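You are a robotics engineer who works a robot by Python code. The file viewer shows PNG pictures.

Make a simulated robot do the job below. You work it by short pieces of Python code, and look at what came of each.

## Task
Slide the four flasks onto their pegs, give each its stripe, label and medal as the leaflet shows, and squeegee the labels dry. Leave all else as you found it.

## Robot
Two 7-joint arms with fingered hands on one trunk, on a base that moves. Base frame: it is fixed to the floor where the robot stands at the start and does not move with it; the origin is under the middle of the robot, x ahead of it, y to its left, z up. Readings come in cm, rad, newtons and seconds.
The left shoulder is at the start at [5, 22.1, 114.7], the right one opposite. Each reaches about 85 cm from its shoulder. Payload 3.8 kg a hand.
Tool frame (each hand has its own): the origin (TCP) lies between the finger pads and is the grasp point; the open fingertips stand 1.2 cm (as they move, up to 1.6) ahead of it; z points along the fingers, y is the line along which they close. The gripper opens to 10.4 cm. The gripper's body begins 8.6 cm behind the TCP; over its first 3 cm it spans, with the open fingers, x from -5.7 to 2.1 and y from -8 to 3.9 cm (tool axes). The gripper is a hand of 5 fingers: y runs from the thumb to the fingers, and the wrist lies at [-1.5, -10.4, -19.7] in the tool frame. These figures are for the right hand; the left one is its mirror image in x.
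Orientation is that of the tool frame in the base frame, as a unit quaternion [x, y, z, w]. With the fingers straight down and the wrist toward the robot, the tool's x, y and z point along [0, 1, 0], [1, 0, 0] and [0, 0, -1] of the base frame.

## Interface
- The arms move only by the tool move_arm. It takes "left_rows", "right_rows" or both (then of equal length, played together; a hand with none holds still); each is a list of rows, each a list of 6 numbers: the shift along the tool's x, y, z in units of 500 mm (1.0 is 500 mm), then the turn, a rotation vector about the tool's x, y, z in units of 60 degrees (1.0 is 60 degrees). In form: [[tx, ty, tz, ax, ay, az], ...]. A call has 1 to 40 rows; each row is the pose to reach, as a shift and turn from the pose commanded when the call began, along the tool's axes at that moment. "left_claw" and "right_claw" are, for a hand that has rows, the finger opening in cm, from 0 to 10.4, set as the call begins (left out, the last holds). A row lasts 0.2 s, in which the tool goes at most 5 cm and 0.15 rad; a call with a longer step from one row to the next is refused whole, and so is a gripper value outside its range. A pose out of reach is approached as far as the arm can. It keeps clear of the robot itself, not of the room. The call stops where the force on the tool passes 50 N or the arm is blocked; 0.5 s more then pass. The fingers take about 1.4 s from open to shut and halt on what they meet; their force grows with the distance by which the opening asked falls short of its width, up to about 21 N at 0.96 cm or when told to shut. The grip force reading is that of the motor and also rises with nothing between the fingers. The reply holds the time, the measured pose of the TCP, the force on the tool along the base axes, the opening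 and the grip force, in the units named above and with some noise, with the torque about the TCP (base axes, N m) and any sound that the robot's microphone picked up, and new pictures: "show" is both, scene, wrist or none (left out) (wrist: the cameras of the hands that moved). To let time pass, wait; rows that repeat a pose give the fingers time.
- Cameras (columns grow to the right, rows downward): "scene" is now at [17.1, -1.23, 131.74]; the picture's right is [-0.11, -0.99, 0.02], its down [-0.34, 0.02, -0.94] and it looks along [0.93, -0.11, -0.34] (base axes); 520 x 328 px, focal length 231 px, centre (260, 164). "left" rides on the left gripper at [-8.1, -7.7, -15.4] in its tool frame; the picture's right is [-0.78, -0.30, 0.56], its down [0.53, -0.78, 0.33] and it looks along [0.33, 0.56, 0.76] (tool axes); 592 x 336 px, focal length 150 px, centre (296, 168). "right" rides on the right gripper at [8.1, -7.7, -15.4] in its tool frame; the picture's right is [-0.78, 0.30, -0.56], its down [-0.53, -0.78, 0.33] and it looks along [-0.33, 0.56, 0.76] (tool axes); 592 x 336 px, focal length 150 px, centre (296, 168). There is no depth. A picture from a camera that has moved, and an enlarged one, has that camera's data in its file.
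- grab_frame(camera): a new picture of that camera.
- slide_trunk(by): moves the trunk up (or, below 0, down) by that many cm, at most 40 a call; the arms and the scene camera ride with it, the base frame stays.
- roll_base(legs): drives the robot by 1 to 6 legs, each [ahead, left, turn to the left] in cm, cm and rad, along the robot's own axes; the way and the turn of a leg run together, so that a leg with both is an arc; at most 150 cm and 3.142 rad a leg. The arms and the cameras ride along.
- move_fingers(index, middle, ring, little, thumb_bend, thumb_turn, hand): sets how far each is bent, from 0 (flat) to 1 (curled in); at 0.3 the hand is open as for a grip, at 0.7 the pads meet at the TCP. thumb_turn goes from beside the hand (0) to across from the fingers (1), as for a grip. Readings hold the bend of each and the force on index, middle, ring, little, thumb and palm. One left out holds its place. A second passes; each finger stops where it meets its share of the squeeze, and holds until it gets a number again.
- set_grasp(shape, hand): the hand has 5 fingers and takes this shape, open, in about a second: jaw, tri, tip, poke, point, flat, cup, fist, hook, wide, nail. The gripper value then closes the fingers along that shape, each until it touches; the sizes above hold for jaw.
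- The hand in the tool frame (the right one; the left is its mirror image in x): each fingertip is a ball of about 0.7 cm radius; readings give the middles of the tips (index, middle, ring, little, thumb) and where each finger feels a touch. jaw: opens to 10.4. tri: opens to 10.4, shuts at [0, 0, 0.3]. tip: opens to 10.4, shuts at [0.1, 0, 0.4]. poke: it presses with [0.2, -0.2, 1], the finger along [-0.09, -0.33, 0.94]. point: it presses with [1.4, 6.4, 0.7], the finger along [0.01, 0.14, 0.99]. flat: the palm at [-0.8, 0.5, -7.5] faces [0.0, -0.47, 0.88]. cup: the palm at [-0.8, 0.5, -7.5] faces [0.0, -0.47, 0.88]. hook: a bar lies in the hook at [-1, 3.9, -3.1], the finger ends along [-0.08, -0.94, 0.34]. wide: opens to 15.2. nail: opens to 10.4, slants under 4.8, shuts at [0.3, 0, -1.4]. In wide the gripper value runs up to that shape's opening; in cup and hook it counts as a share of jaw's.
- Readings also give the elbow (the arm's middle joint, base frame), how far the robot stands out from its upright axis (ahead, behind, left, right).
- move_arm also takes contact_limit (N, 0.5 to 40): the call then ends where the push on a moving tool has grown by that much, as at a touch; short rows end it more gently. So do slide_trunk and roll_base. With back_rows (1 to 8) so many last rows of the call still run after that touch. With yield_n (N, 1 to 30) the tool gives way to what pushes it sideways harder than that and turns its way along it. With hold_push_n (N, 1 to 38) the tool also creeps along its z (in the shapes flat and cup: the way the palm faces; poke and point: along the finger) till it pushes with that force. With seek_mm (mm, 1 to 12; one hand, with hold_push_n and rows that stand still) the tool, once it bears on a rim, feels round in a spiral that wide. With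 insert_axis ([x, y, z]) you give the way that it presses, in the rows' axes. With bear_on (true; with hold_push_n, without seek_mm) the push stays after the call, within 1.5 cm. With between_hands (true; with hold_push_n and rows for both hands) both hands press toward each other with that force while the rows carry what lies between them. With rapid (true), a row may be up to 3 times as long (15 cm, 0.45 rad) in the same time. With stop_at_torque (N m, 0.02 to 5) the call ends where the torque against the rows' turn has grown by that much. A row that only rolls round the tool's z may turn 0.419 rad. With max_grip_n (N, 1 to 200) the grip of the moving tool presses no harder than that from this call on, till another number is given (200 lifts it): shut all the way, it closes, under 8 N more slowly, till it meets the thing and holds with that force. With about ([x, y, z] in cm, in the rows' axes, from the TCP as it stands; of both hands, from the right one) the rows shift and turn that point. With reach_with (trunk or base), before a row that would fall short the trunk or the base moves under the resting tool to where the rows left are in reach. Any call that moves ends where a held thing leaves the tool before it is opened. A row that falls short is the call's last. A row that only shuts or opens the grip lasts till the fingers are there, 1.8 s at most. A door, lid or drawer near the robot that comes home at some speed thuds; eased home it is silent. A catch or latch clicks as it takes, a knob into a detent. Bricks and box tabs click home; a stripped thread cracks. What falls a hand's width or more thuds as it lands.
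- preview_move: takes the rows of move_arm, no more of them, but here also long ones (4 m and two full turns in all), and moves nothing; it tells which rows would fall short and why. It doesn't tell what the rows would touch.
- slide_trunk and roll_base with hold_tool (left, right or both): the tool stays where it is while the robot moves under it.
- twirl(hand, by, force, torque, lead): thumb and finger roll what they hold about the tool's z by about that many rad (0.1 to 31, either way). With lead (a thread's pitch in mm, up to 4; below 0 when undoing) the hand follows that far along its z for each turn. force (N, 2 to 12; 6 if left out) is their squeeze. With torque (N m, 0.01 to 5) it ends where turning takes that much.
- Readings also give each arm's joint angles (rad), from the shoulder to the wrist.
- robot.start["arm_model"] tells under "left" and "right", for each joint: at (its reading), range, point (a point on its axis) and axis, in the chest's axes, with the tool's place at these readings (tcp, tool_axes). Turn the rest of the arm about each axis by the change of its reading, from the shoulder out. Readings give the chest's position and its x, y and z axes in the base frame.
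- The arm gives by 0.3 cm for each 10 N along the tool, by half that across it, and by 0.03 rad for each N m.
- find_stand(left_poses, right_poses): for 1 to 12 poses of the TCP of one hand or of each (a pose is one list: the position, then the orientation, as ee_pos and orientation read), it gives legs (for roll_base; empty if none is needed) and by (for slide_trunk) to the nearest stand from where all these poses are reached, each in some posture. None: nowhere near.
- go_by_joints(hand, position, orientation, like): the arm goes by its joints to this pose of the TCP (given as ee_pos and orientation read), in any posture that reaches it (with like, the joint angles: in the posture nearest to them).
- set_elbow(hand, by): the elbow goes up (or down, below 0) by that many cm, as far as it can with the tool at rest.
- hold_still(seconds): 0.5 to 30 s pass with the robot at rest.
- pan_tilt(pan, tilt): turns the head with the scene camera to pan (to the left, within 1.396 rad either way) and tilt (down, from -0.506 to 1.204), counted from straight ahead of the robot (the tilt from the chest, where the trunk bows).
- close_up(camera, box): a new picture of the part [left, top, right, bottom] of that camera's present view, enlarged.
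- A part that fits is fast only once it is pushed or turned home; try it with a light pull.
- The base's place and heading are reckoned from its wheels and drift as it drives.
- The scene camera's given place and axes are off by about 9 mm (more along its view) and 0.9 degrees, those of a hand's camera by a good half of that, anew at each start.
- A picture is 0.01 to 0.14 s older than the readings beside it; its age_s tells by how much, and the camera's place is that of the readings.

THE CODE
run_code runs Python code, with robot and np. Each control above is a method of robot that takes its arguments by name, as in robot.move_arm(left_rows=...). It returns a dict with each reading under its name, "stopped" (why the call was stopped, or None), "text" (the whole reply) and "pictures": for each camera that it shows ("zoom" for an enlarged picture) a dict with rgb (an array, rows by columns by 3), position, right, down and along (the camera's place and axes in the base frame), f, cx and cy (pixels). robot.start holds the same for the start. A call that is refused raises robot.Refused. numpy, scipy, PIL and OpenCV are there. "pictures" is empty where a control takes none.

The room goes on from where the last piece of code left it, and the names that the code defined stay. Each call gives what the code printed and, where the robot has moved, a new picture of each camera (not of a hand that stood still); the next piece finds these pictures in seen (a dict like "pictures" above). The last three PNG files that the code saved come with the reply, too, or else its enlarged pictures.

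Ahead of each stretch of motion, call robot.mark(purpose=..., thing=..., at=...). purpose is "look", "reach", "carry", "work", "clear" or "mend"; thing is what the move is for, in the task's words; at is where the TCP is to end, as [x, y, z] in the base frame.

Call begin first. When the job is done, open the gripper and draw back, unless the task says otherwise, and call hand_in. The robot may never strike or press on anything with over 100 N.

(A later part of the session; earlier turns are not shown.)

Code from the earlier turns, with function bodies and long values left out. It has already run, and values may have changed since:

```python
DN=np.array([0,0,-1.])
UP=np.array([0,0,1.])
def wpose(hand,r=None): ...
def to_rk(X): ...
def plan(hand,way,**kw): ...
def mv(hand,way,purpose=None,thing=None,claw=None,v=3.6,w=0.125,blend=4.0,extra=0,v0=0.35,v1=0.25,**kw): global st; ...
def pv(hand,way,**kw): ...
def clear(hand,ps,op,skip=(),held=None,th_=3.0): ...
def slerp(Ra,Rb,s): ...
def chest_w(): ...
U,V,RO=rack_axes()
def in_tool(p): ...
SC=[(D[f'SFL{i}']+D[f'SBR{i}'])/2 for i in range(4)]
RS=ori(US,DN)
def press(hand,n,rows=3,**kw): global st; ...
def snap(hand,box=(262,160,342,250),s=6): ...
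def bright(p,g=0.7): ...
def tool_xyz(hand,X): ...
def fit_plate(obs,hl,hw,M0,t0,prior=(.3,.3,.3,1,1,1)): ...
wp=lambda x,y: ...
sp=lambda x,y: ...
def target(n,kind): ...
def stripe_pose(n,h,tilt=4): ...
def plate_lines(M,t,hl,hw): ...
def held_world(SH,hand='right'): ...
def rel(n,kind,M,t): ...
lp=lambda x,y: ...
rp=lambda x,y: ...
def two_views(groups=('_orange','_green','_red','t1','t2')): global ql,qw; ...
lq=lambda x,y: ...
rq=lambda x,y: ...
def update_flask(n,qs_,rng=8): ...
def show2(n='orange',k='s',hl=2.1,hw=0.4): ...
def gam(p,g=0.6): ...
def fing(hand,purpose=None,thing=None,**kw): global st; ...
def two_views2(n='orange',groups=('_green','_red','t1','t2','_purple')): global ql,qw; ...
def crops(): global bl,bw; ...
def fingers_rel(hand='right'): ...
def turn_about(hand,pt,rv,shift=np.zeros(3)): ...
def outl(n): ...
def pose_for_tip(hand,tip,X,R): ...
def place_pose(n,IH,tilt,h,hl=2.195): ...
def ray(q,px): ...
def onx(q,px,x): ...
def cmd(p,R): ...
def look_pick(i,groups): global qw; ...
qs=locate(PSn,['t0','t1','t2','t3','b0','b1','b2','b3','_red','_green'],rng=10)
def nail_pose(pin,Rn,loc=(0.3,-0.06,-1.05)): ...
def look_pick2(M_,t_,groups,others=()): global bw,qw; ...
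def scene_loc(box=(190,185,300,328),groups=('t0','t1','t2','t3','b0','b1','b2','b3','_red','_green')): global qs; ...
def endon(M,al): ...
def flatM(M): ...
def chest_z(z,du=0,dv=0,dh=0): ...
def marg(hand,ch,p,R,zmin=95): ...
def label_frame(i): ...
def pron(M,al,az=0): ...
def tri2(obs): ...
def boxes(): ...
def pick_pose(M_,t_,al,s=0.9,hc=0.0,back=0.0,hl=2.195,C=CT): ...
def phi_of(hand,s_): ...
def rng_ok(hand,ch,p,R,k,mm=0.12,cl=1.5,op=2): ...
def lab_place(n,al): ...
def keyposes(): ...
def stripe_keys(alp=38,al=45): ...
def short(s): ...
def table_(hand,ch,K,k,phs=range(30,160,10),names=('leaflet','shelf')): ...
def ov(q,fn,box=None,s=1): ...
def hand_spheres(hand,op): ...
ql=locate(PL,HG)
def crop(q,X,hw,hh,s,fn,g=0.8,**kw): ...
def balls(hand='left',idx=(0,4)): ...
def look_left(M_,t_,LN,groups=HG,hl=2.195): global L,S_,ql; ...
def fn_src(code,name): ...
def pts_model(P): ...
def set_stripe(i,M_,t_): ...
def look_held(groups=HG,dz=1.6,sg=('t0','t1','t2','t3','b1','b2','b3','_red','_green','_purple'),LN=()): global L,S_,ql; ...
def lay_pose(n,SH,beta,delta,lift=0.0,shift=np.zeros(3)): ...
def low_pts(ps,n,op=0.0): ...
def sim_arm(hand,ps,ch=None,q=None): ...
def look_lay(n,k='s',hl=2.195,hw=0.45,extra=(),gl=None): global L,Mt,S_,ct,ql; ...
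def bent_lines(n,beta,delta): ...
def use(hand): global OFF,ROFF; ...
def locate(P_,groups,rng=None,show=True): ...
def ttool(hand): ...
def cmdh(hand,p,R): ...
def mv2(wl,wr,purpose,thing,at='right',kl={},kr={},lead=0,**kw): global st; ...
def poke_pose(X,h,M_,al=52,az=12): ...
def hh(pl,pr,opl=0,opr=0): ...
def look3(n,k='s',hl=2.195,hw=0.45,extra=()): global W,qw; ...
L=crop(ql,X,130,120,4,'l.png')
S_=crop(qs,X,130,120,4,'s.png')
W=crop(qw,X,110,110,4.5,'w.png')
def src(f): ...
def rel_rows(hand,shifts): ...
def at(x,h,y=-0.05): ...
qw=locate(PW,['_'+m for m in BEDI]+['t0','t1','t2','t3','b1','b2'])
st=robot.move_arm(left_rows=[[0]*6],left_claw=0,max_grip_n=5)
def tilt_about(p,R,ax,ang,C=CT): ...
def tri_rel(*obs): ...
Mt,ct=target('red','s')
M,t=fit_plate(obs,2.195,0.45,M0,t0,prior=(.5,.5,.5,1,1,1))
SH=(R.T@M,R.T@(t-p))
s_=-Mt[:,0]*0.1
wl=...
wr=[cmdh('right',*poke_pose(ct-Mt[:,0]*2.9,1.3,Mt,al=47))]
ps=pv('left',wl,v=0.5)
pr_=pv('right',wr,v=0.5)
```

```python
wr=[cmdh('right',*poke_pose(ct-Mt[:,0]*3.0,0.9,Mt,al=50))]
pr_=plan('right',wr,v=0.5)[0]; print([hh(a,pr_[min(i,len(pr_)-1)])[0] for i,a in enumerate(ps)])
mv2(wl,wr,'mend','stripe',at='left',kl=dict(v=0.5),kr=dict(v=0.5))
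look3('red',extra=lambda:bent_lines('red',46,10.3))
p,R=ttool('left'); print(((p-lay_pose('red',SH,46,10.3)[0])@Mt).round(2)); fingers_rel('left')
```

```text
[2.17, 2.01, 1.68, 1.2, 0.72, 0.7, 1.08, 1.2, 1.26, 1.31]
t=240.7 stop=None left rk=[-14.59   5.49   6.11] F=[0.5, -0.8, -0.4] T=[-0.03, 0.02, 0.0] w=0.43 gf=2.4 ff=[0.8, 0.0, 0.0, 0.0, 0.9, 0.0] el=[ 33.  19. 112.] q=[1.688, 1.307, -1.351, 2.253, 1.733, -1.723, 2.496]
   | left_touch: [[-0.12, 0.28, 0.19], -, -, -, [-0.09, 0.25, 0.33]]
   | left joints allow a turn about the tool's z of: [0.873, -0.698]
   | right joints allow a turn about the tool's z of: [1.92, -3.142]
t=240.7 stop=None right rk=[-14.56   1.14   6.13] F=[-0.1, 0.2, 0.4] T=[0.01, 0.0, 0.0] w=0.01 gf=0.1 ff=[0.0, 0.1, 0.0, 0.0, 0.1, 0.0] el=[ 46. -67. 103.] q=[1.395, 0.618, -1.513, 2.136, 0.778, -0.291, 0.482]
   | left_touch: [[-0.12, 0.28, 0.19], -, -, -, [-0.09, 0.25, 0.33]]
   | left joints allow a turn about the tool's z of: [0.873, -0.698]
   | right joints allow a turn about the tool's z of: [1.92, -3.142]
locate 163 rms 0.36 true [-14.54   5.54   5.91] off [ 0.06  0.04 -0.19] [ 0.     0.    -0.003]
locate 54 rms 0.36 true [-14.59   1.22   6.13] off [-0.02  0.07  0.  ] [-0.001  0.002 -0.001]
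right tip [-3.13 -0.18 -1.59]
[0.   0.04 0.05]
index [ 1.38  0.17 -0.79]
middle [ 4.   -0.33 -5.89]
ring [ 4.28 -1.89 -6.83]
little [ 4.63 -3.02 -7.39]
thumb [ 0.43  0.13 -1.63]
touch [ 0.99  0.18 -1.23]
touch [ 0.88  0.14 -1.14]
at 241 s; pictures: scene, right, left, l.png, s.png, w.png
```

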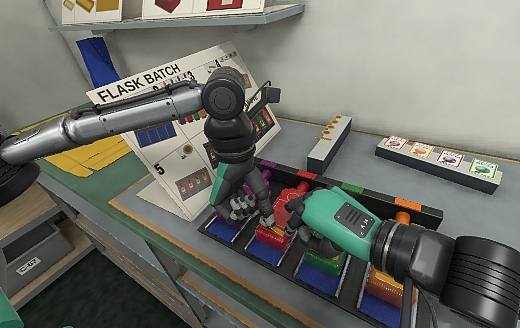

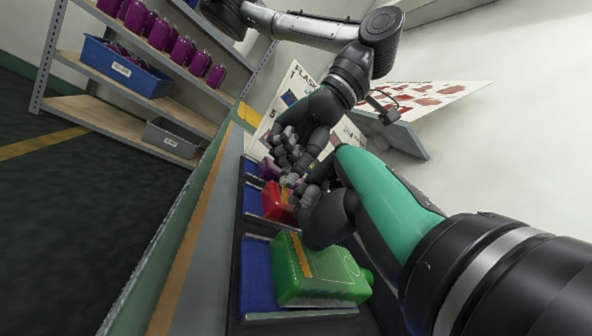

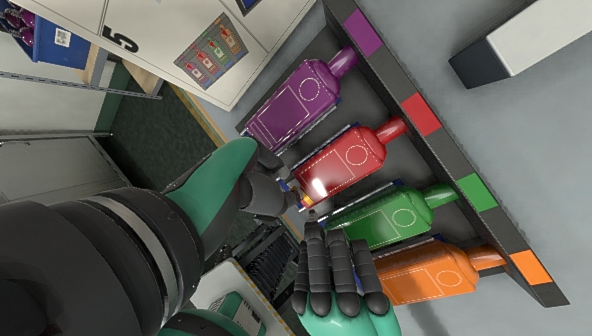

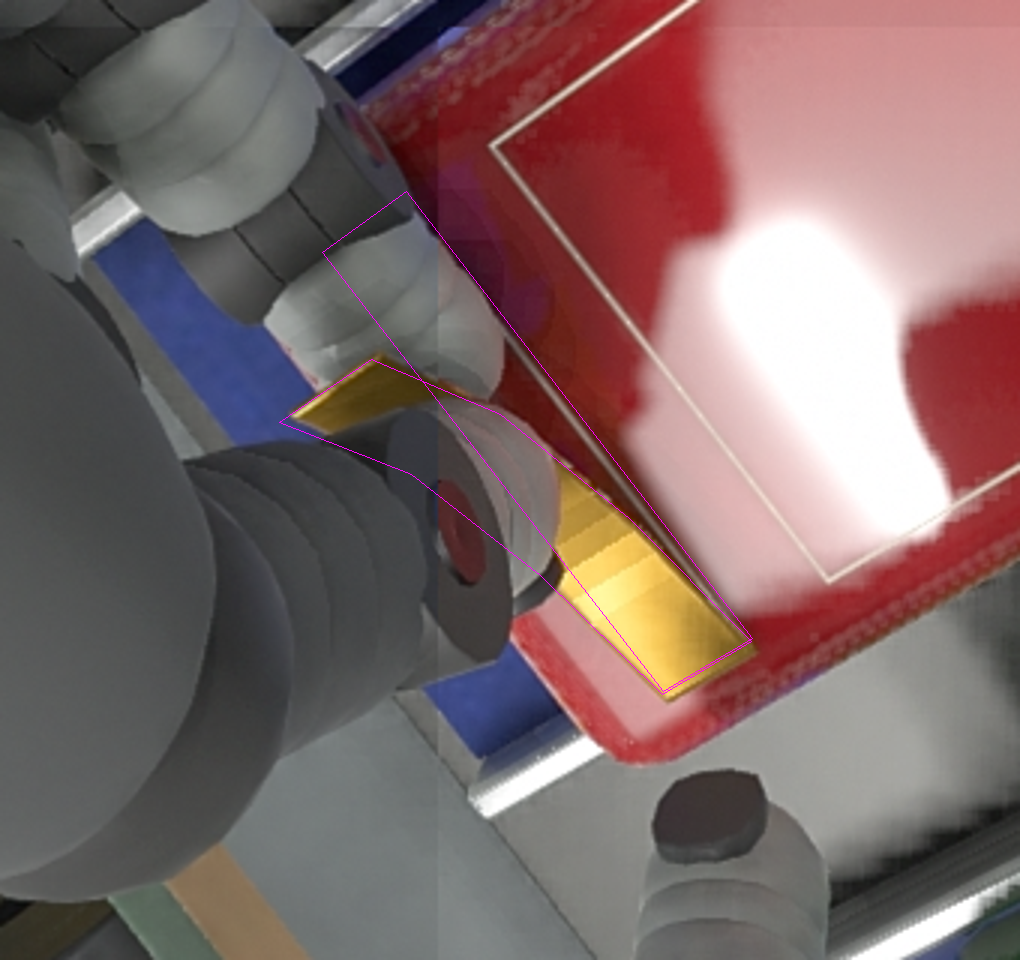

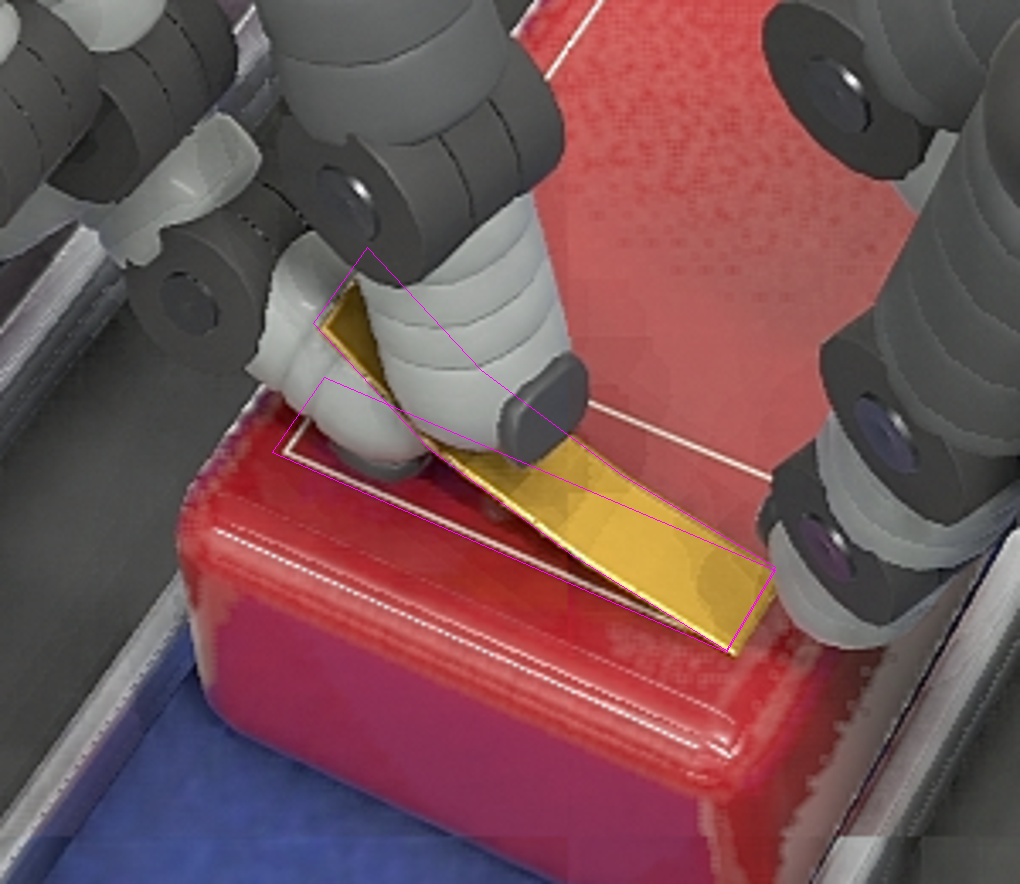

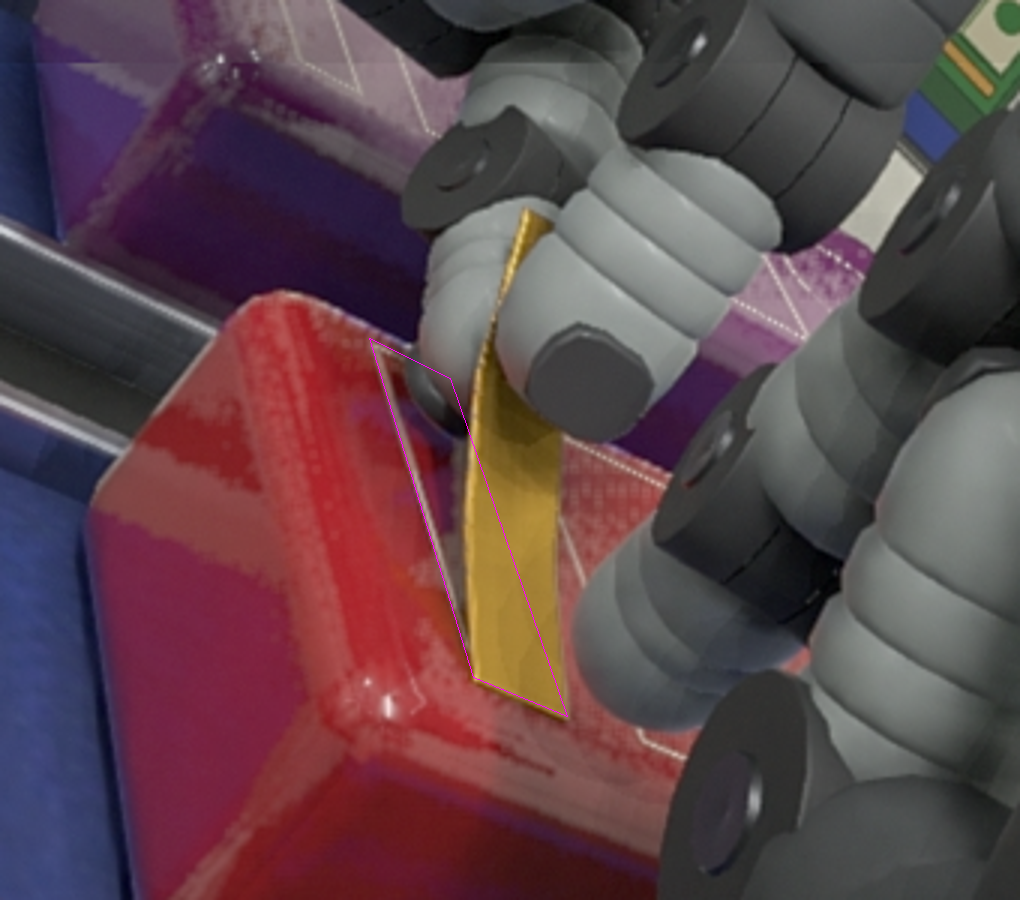

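```python
p,R=wpose('left')
wl=[(p-Mt[:,0]*0.1,R)]
wr=[(*cmdh('right',*poke_pose(ct-Mt[:,0]*1.75+Mt[:,1]*0.03,0.75,Mt,al=50)),0.35),cmdh('right',*poke_pose(ct-Mt[:,0]*1.65+Mt[:,1]*0.03,-0.35,Mt,al=50))]
mv2(wl,wr,'work','stripe on the red flask',kl=dict(v=0.1),kr=dict(v=0.5,v1=0.3))
look3('red'); fingers_rel('right'); fingers_rel('left')
```

```text
t=242.4 stop=None left rk=[-14.63   5.45   6.12] F=[-0.3, -0.7, 0.0] T=[0.0, 0.02, -0.01] w=0.54 gf=2.9 ff=[0.8, 0.0, 0.2, 0.0, 0.9, 0.0] el=[ 33.  19. 112.] q=[1.688, 1.307, -1.351, 2.253, 1.733, -1.723, 2.498]
   | left_touch: [[-0.12, 0.3, 0.26], -, -, -, [-0.17, 0.32, 0.28]]
   | right_touch: [[0.11, -0.23, 0.69], -, -, -, -]
   | left joints allow a turn about the tool's z of: [0.873, -0.698]
   | right joints allow a turn about the tool's z of: [1.745, -3.142]
t=242.4 stop=None right rk=[-14.41   2.43   5.19] F=[0.2, 0.0, 3.8] T=[-0.02, 0.01, 0.0] w=0.01 gf=0.0 ff=[3.7, 0.1, 0.0, 0.1, 0.0, 0.0] el=[ 46. -66. 101.] q=[1.342, 0.572, -1.501, 2.094, 0.73, -0.288, 0.476]
   | left_touch: [[-0.12, 0.3, 0.26], -, -, -, [-0.17, 0.32, 0.28]]
   | right_touch: [[0.11, -0.23, 0.69], -, -, -, -]
   | left joints allow a turn about the tool's z of: [0.873, -0.698]
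   | right joints allow a turn about the tool's z of: [1.745, -3.142]
locate 160 rms 0.37 true [-14.57   5.49   5.92] off [ 0.06  0.04 -0.19] [ 0.001  0.    -0.003]
locate 41 rms 0.42 true [-14.46   2.49   5.05] off [-0.05  0.06 -0.14] [0.001 0.001 0.001]
right tip [-1.86 -0.04 -0.51]
index [-1.86 -0.04 -0.51]
middle [-5.59  0.3  -4.02]
ring [-6.64  1.71 -4.42]
little [-7.37  2.74 -4.85]
thumb [-4.82 -1.09 -3.65]
touch [-1.86  0.08 -0.02]
index [ 1.33  0.14 -0.81]
middle [ 3.96 -0.36 -5.9 ]
ring [ 4.23 -1.92 -6.84]
little [ 4.58 -3.05 -7.4 ]
thumb [ 0.39  0.1  -1.64]
touch [ 0.92  0.14 -1.17]
touch [ 0.92  0.19 -1.14]
at 242 s; pictures: scene, right, l.png, s.png, w.png
```

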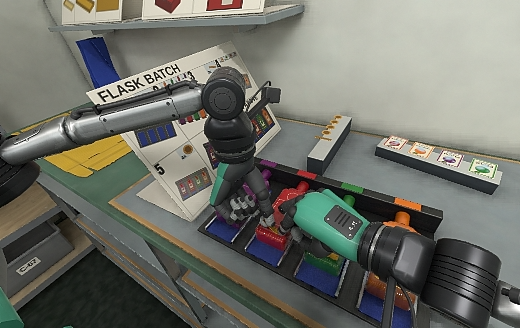

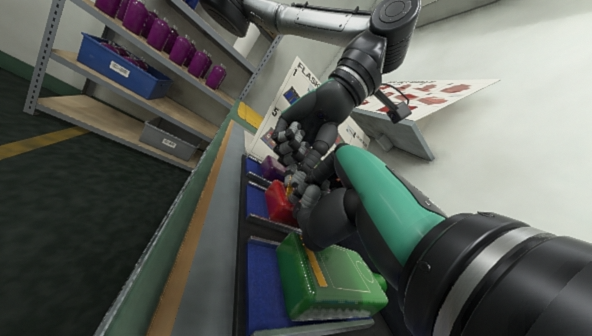

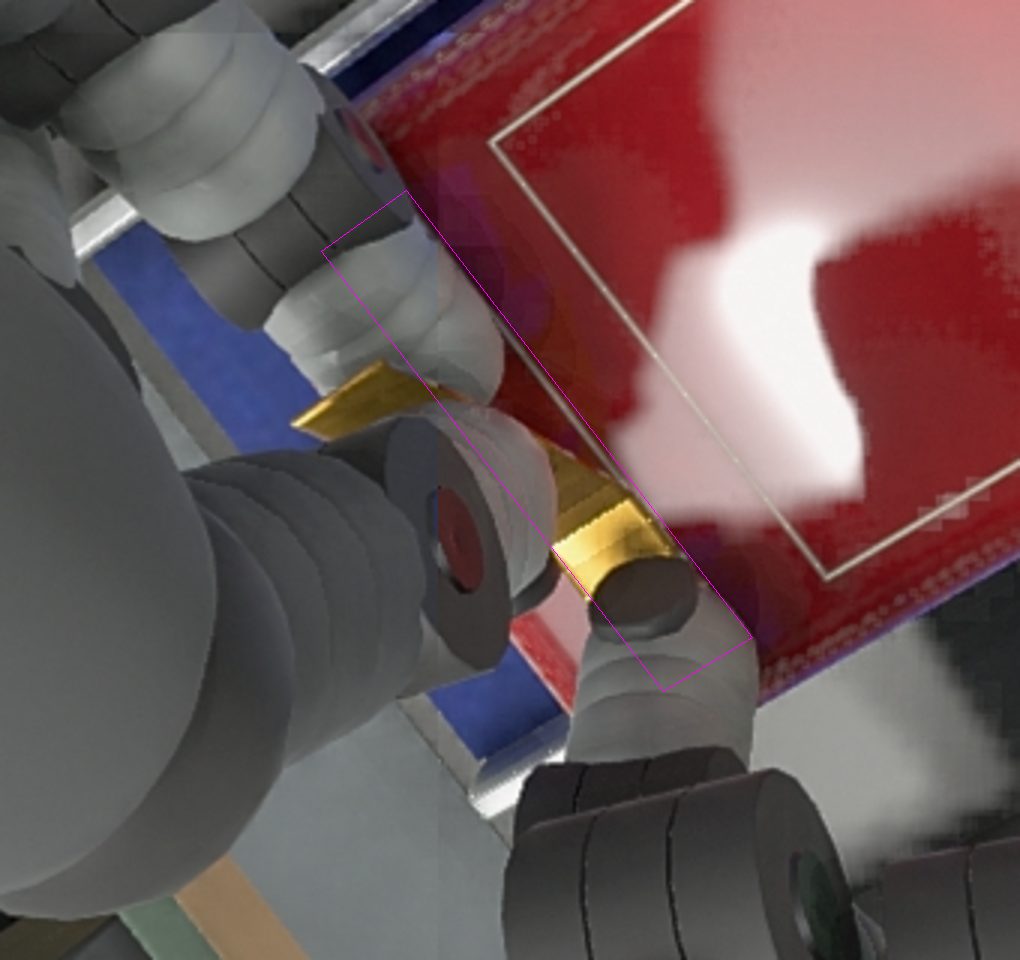

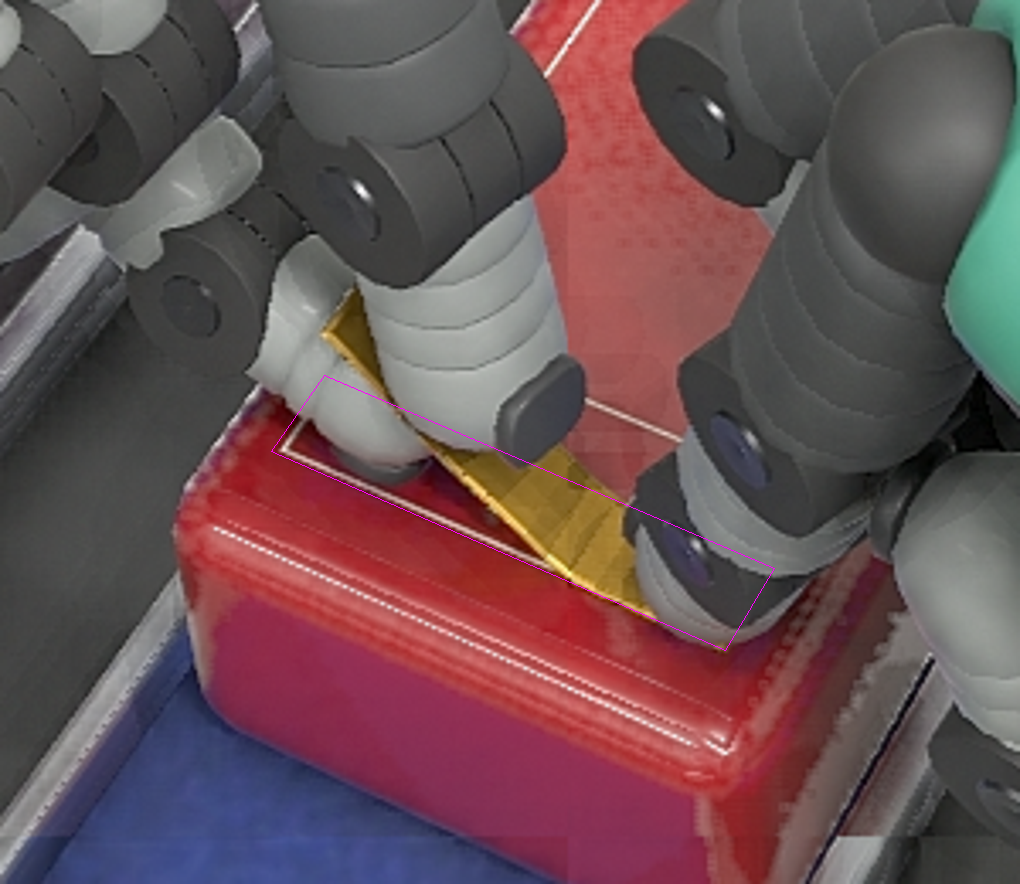

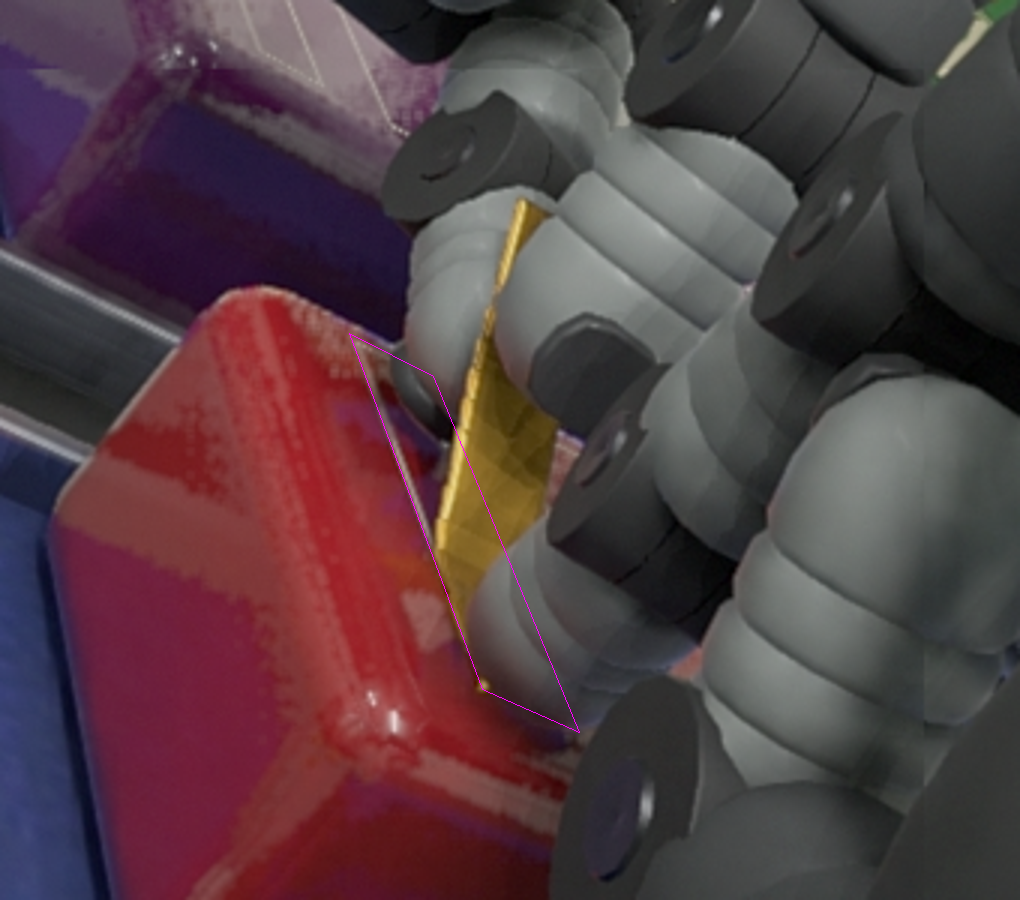

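```python
pr,Rr=wpose('right')
mv('right',[(pr+DN*0.3+Mt[:,0]*0.1,Rr)],'work','stripe on the red flask',v=0.3,extra=4)
p,R=wpose('left')
mv('left',[(p+Mt[:,0]*0.5+UP*0.15,R)],'clear','stripe on the red flask',claw=0.9,v=0.2,v0=0.1,v1=0.1,contact_limit=5)
look3('red'); fingers_rel('left'); fingers_rel('right'); print(st['left_finger forces'],st['right_finger forces'])
```

```text
t=243.8 stop=None right rk=[-14.53   2.6    4.9 ] F=[0.7, -2.5, 8.4] T=[0.01, 0.0, -0.01] w=0.01 gf=0.2 ff=[8.3, 0.0, 0.0, 0.0, 0.0, 0.0] el=[ 46. -66. 101.] q=[1.335, 0.567, -1.499, 2.089, 0.723, -0.286, 0.476]
   | left_mean force: [0.2, 0.46, 0.14]
   | left_touch: [[-0.06, 0.3, 0.29], -, -, -, [-0.01, 0.29, 0.23]]
   | right_mean force: [0.5, -1.72, 8.63]
   | right_touch: [[0.22, -0.21, 0.74], -, -, -, -]
   | right joints allow a turn about the tool's z of: [1.745, -2.967]
   rows 7 err [-0.12  0.07  0.01] [ 0.004  0.    -0.   ]
t=245.9 stop=None left rk=[-14.69   5.7    6.34] F=[-0.9, 0.7, 0.1] T=[0.0, 0.01, 0.02] w=0.92 gf=0.1 ff=[0.2, 0.1, 0.0, 0.0, 0.0, 0.0] el=[ 32.  19. 112.] q=[1.689, 1.319, -1.346, 2.253, 1.738, -1.73, 2.485]
   | right_touch: [[0.2, -0.13, 0.68], -, -, -, -]
   | left joints allow a turn about the tool's z of: [0.873, -0.698]
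   rows 6 err [-0.11 -0.19  0.01] [-0. -0.  0.]
locate 143 rms 0.39 true [-14.64   5.91   6.19] off [ 0.05  0.21 -0.15] [ 0.     0.001 -0.   ]
locate 42 rms 0.37 true [-14.53   2.62   4.97] off [-0.   -0.    0.09] [0.001 0.001 0.002]
right tip [-1.7  -0.03 -0.45]
index [ 1.96  0.02 -0.71]
middle [ 4.37 -0.43 -6.17]
ring [ 4.64 -1.98 -7.1 ]
little [ 4.99 -3.12 -7.66]
thumb [ 0.61 -0.01 -2.16]
index [-1.7  -0.03 -0.45]
middle [-5.46  0.23 -3.93]
ring [-6.52  1.64 -4.33]
little [-7.25  2.67 -4.76]
thumb [-4.7  -1.16 -3.56]
touch [-1.64 -0.06 -0.01]
[0.2, 0.1, 0.0, 0.0, 0.0, 0.0] [7.6, 0.0, 0.0, 0.1, 0.0, 0.0]
at 246 s; pictures: scene, left, l.png, s.png, w.png
```

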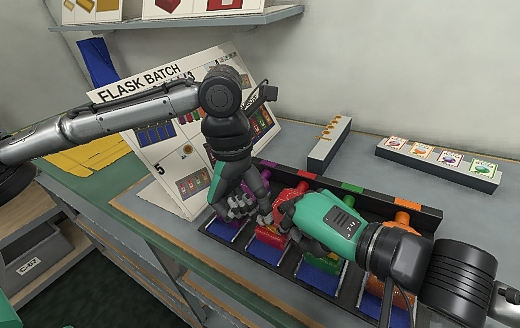

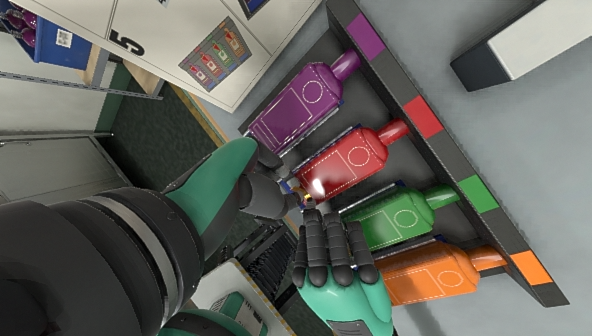

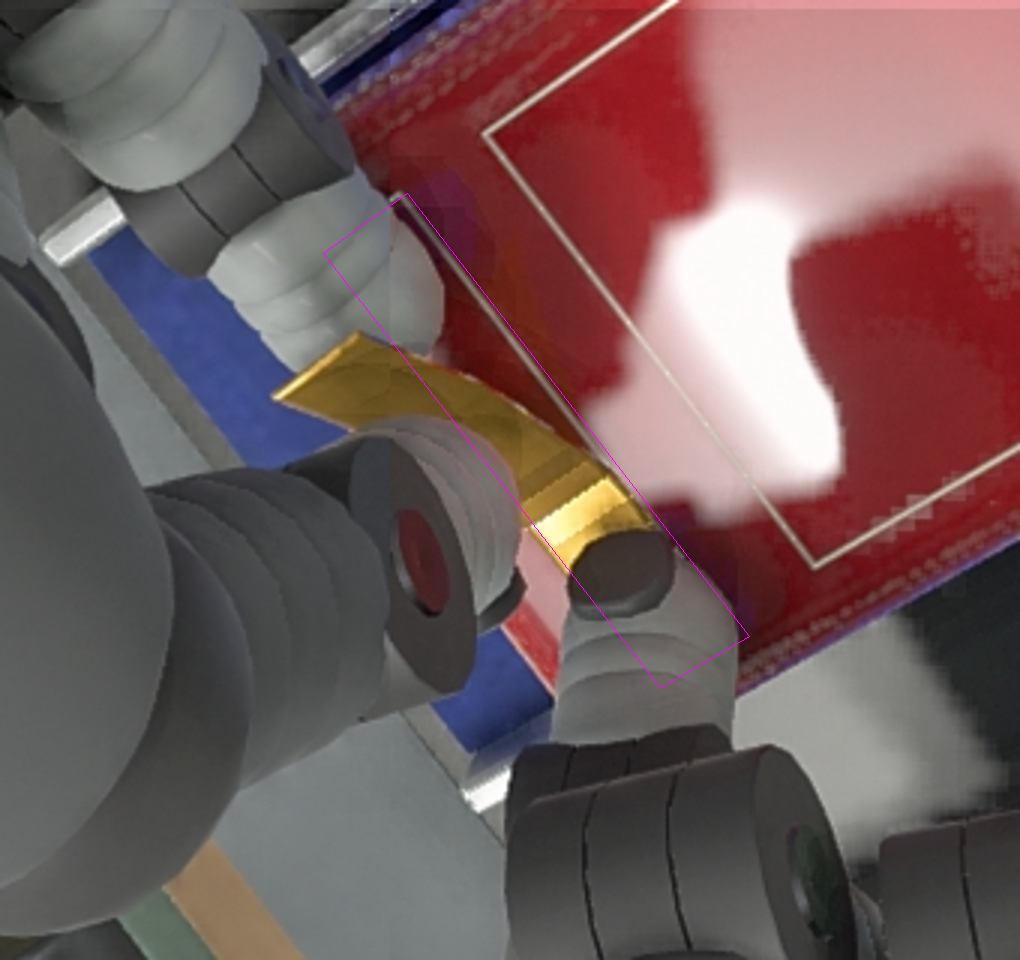

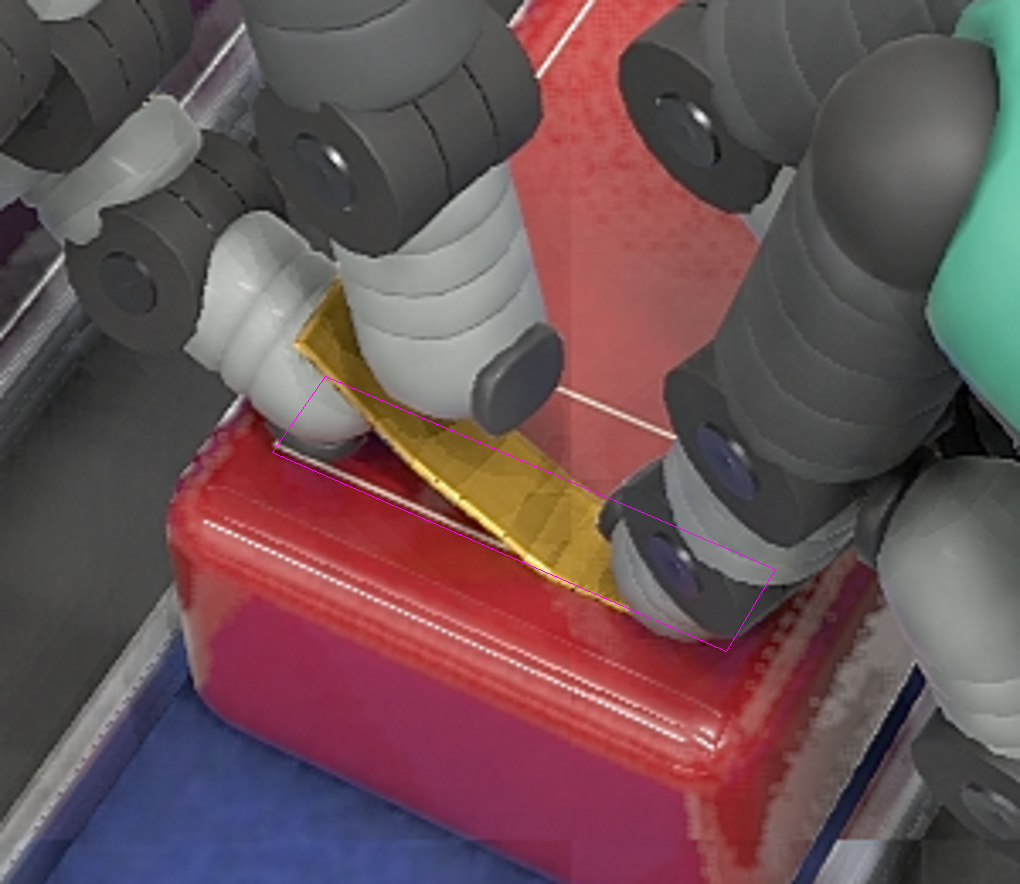

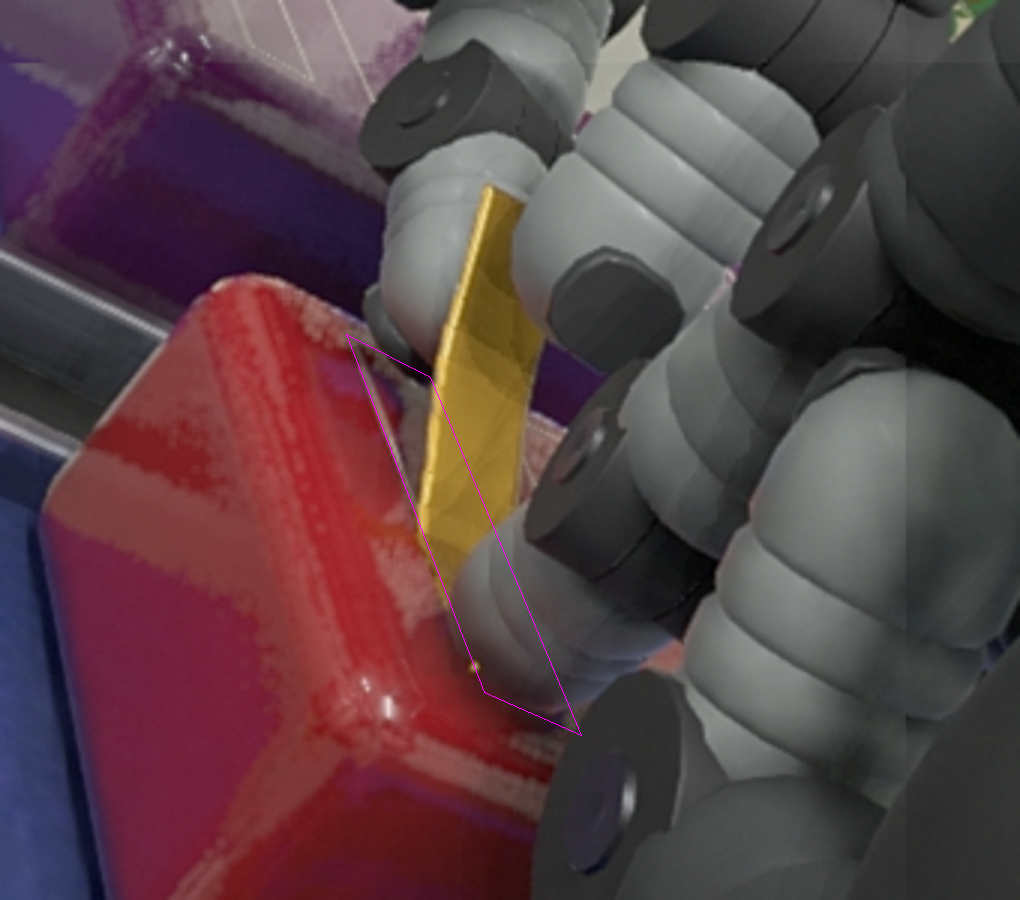

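```python
update_flask('red',[ql,qs,qw]); Mt,ct=target('red','s')
M3,t3=RS,SC[3]
for al in (32,36,40,44): 
    table_('left',chest_w(),{f'h{al}':pick_pose(M3,t3,al,back=1.7),f'p{al}':pick_pose(M3,t3,al)},0,range(60,120,10))
AL=40
ph,Rh=cmdh('left',*pick_pose(M3,t3,AL,hc=0.0,back=1.7)); p,R=wpose('left')
wl=[(p+Mt[:,0]*1.5,R,0.4),(p+UP*2.5+Mt[:,0]*1.8+U*2.0,R,1.5),(ph+UP*4.0-U*14-V*1.0,slerp(R,Rh,0.8),3.0),(ph+UP*0.8-U*4+V*0.3,Rh,2.0),(ph,Rh)]
ps=pv('left',wl,v=2.6,v0=0.12); clear('left',ps,1.7); qq=sim_arm('left',ps); print([to_rk(a).round(1).tolist() for a,b in ps[:5]])
```

```text
red 51 rms 0.32 [-10.043   4.673   0.008] -> [-10.041   4.774   0.003]
               60          70          80          90         100         110
h32 far
p32    0.27j4   3  0.27j4   3  0.27j4   3  0.27j4   3  0.27j4   3  0.27j4   3
               60          70          80          90         100         110
h36    0.21j4   2  0.21j4   2  0.21j4   2  0.21j4   2  0.21j4   2  0.21j4   2
p36    0.31j6   2  0.35j6   2  0.38j4   2  0.38j4   2  0.38j4   2  0.38j4   2
               60          70          80          90         100         110
h40    0.31j6   1  0.34j6   1  0.35j4   1  0.35j4   1  0.35j4   1  0.35j4   1
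p40    0.30j6   2  0.34j6   2  0.38j6   2  0.42j6   2  0.44j4   2  0.44j4   2
               60          70          80          90         100         110
h44    0.29j6   2  0.33j6   2  0.36j6   2  0.40j6   2  0.43j4   2  0.43j4   2
p44    0.28j6   3  0.33j6   3  0.37j6   3  0.41j6   3  0.45j6   3  0.49j4   3
16 rows: every row is in reach
clearance {'beds': (2.5, 0, [-0.1, 1.5, 0.4]), 'purple': (1.4, 1, [-0.2, 2.6, -1.2]), 'red': (-0.0, 0, [-0.1, 1.5, 0.4]), 'rackwall': (1.9, 8, [-0.1, 1.5, 0.4]), 'stripes': (0.4, 15, [-0.1, -1.5, 0.3]), 'shelf': (1.1, 13, [1.5, -10.4, -19.7])}
end q [ 1.75  0.4  -1.38  0.42  1.63 -1.65  1.58] min margins [1.22 0.81 1.18 0.26 1.1  0.23 0.54] err 0.0
arm clearance {'leaflet': (2.4, 10, 2), 'shelf': (5.3, 15, 5)}
[[-14.7, 6.4, 6.3], [-14.2, 7.3, 6.9], [-12.8, 7.5, 8.4], [-10.4, 7.7, 8.9], [-7.8, 7.9, 9.0]]
at 246 s; pictures: scene
```

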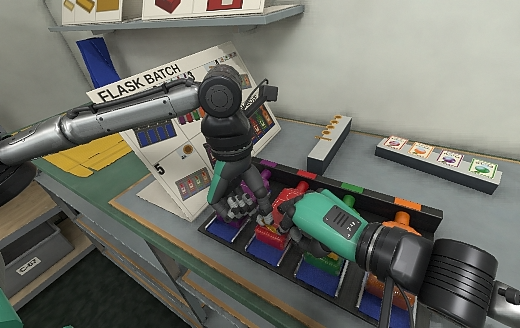

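```python
p,R=wpose('left')
mv('left',[(p+Mt[:,0]*1.5+UP*0.05,R)],'clear','stripe on the red flask',v=0.5,v0=0.3,v1=0.4)
look3('red'); fingers_rel('left'); print(st['left_finger forces'],st['right_finger forces'])
```

```text
t=247.4 stop=None left rk=[-14.62   7.28   6.38] F=[-0.4, 0.1, -0.2] T=[-0.04, 0.02, 0.01] w=0.98 gf=0.1 ff=[0.0, 0.1, 0.0, 0.1, 0.0, 0.0] el=[ 31.  19. 112.] q=[1.684, 1.361, -1.339, 2.244, 1.738, -1.733, 2.435]
   | right_touch: [[0.18, -0.01, 0.72], -, -, -, -]
   | left joints allow a turn about the tool's z of: [2.967, -0.698]
   rows 5 err [ 0.08  0.08 -0.01] [-0.001  0.002  0.002]
locate 134 rms 0.45 true [-14.62   7.41   6.29] off [-0.    0.14 -0.09] [ 0.001 -0.001 -0.002]
locate 41 rms 0.4 true [-14.55   2.63   4.92] off [-0.06 -0.05  0.03] [0.    0.001 0.002]
right tip [-1.58 -0.02 -0.4 ]
index [ 3.34  0.02 -0.81]
middle [ 5.44 -0.37 -5.97]
ring [ 5.64 -2.02 -6.85]
little [ 5.99 -3.1  -7.52]
thumb [ 1.5  -0.09 -2.45]
[0.0, 0.1, 0.0, 0.1, 0.0, 0.0] [6.9, 0.1, 0.0, 0.0, 0.0, 0.0]
at 247 s; pictures: scene, left, l.png, s.png, w.png
```

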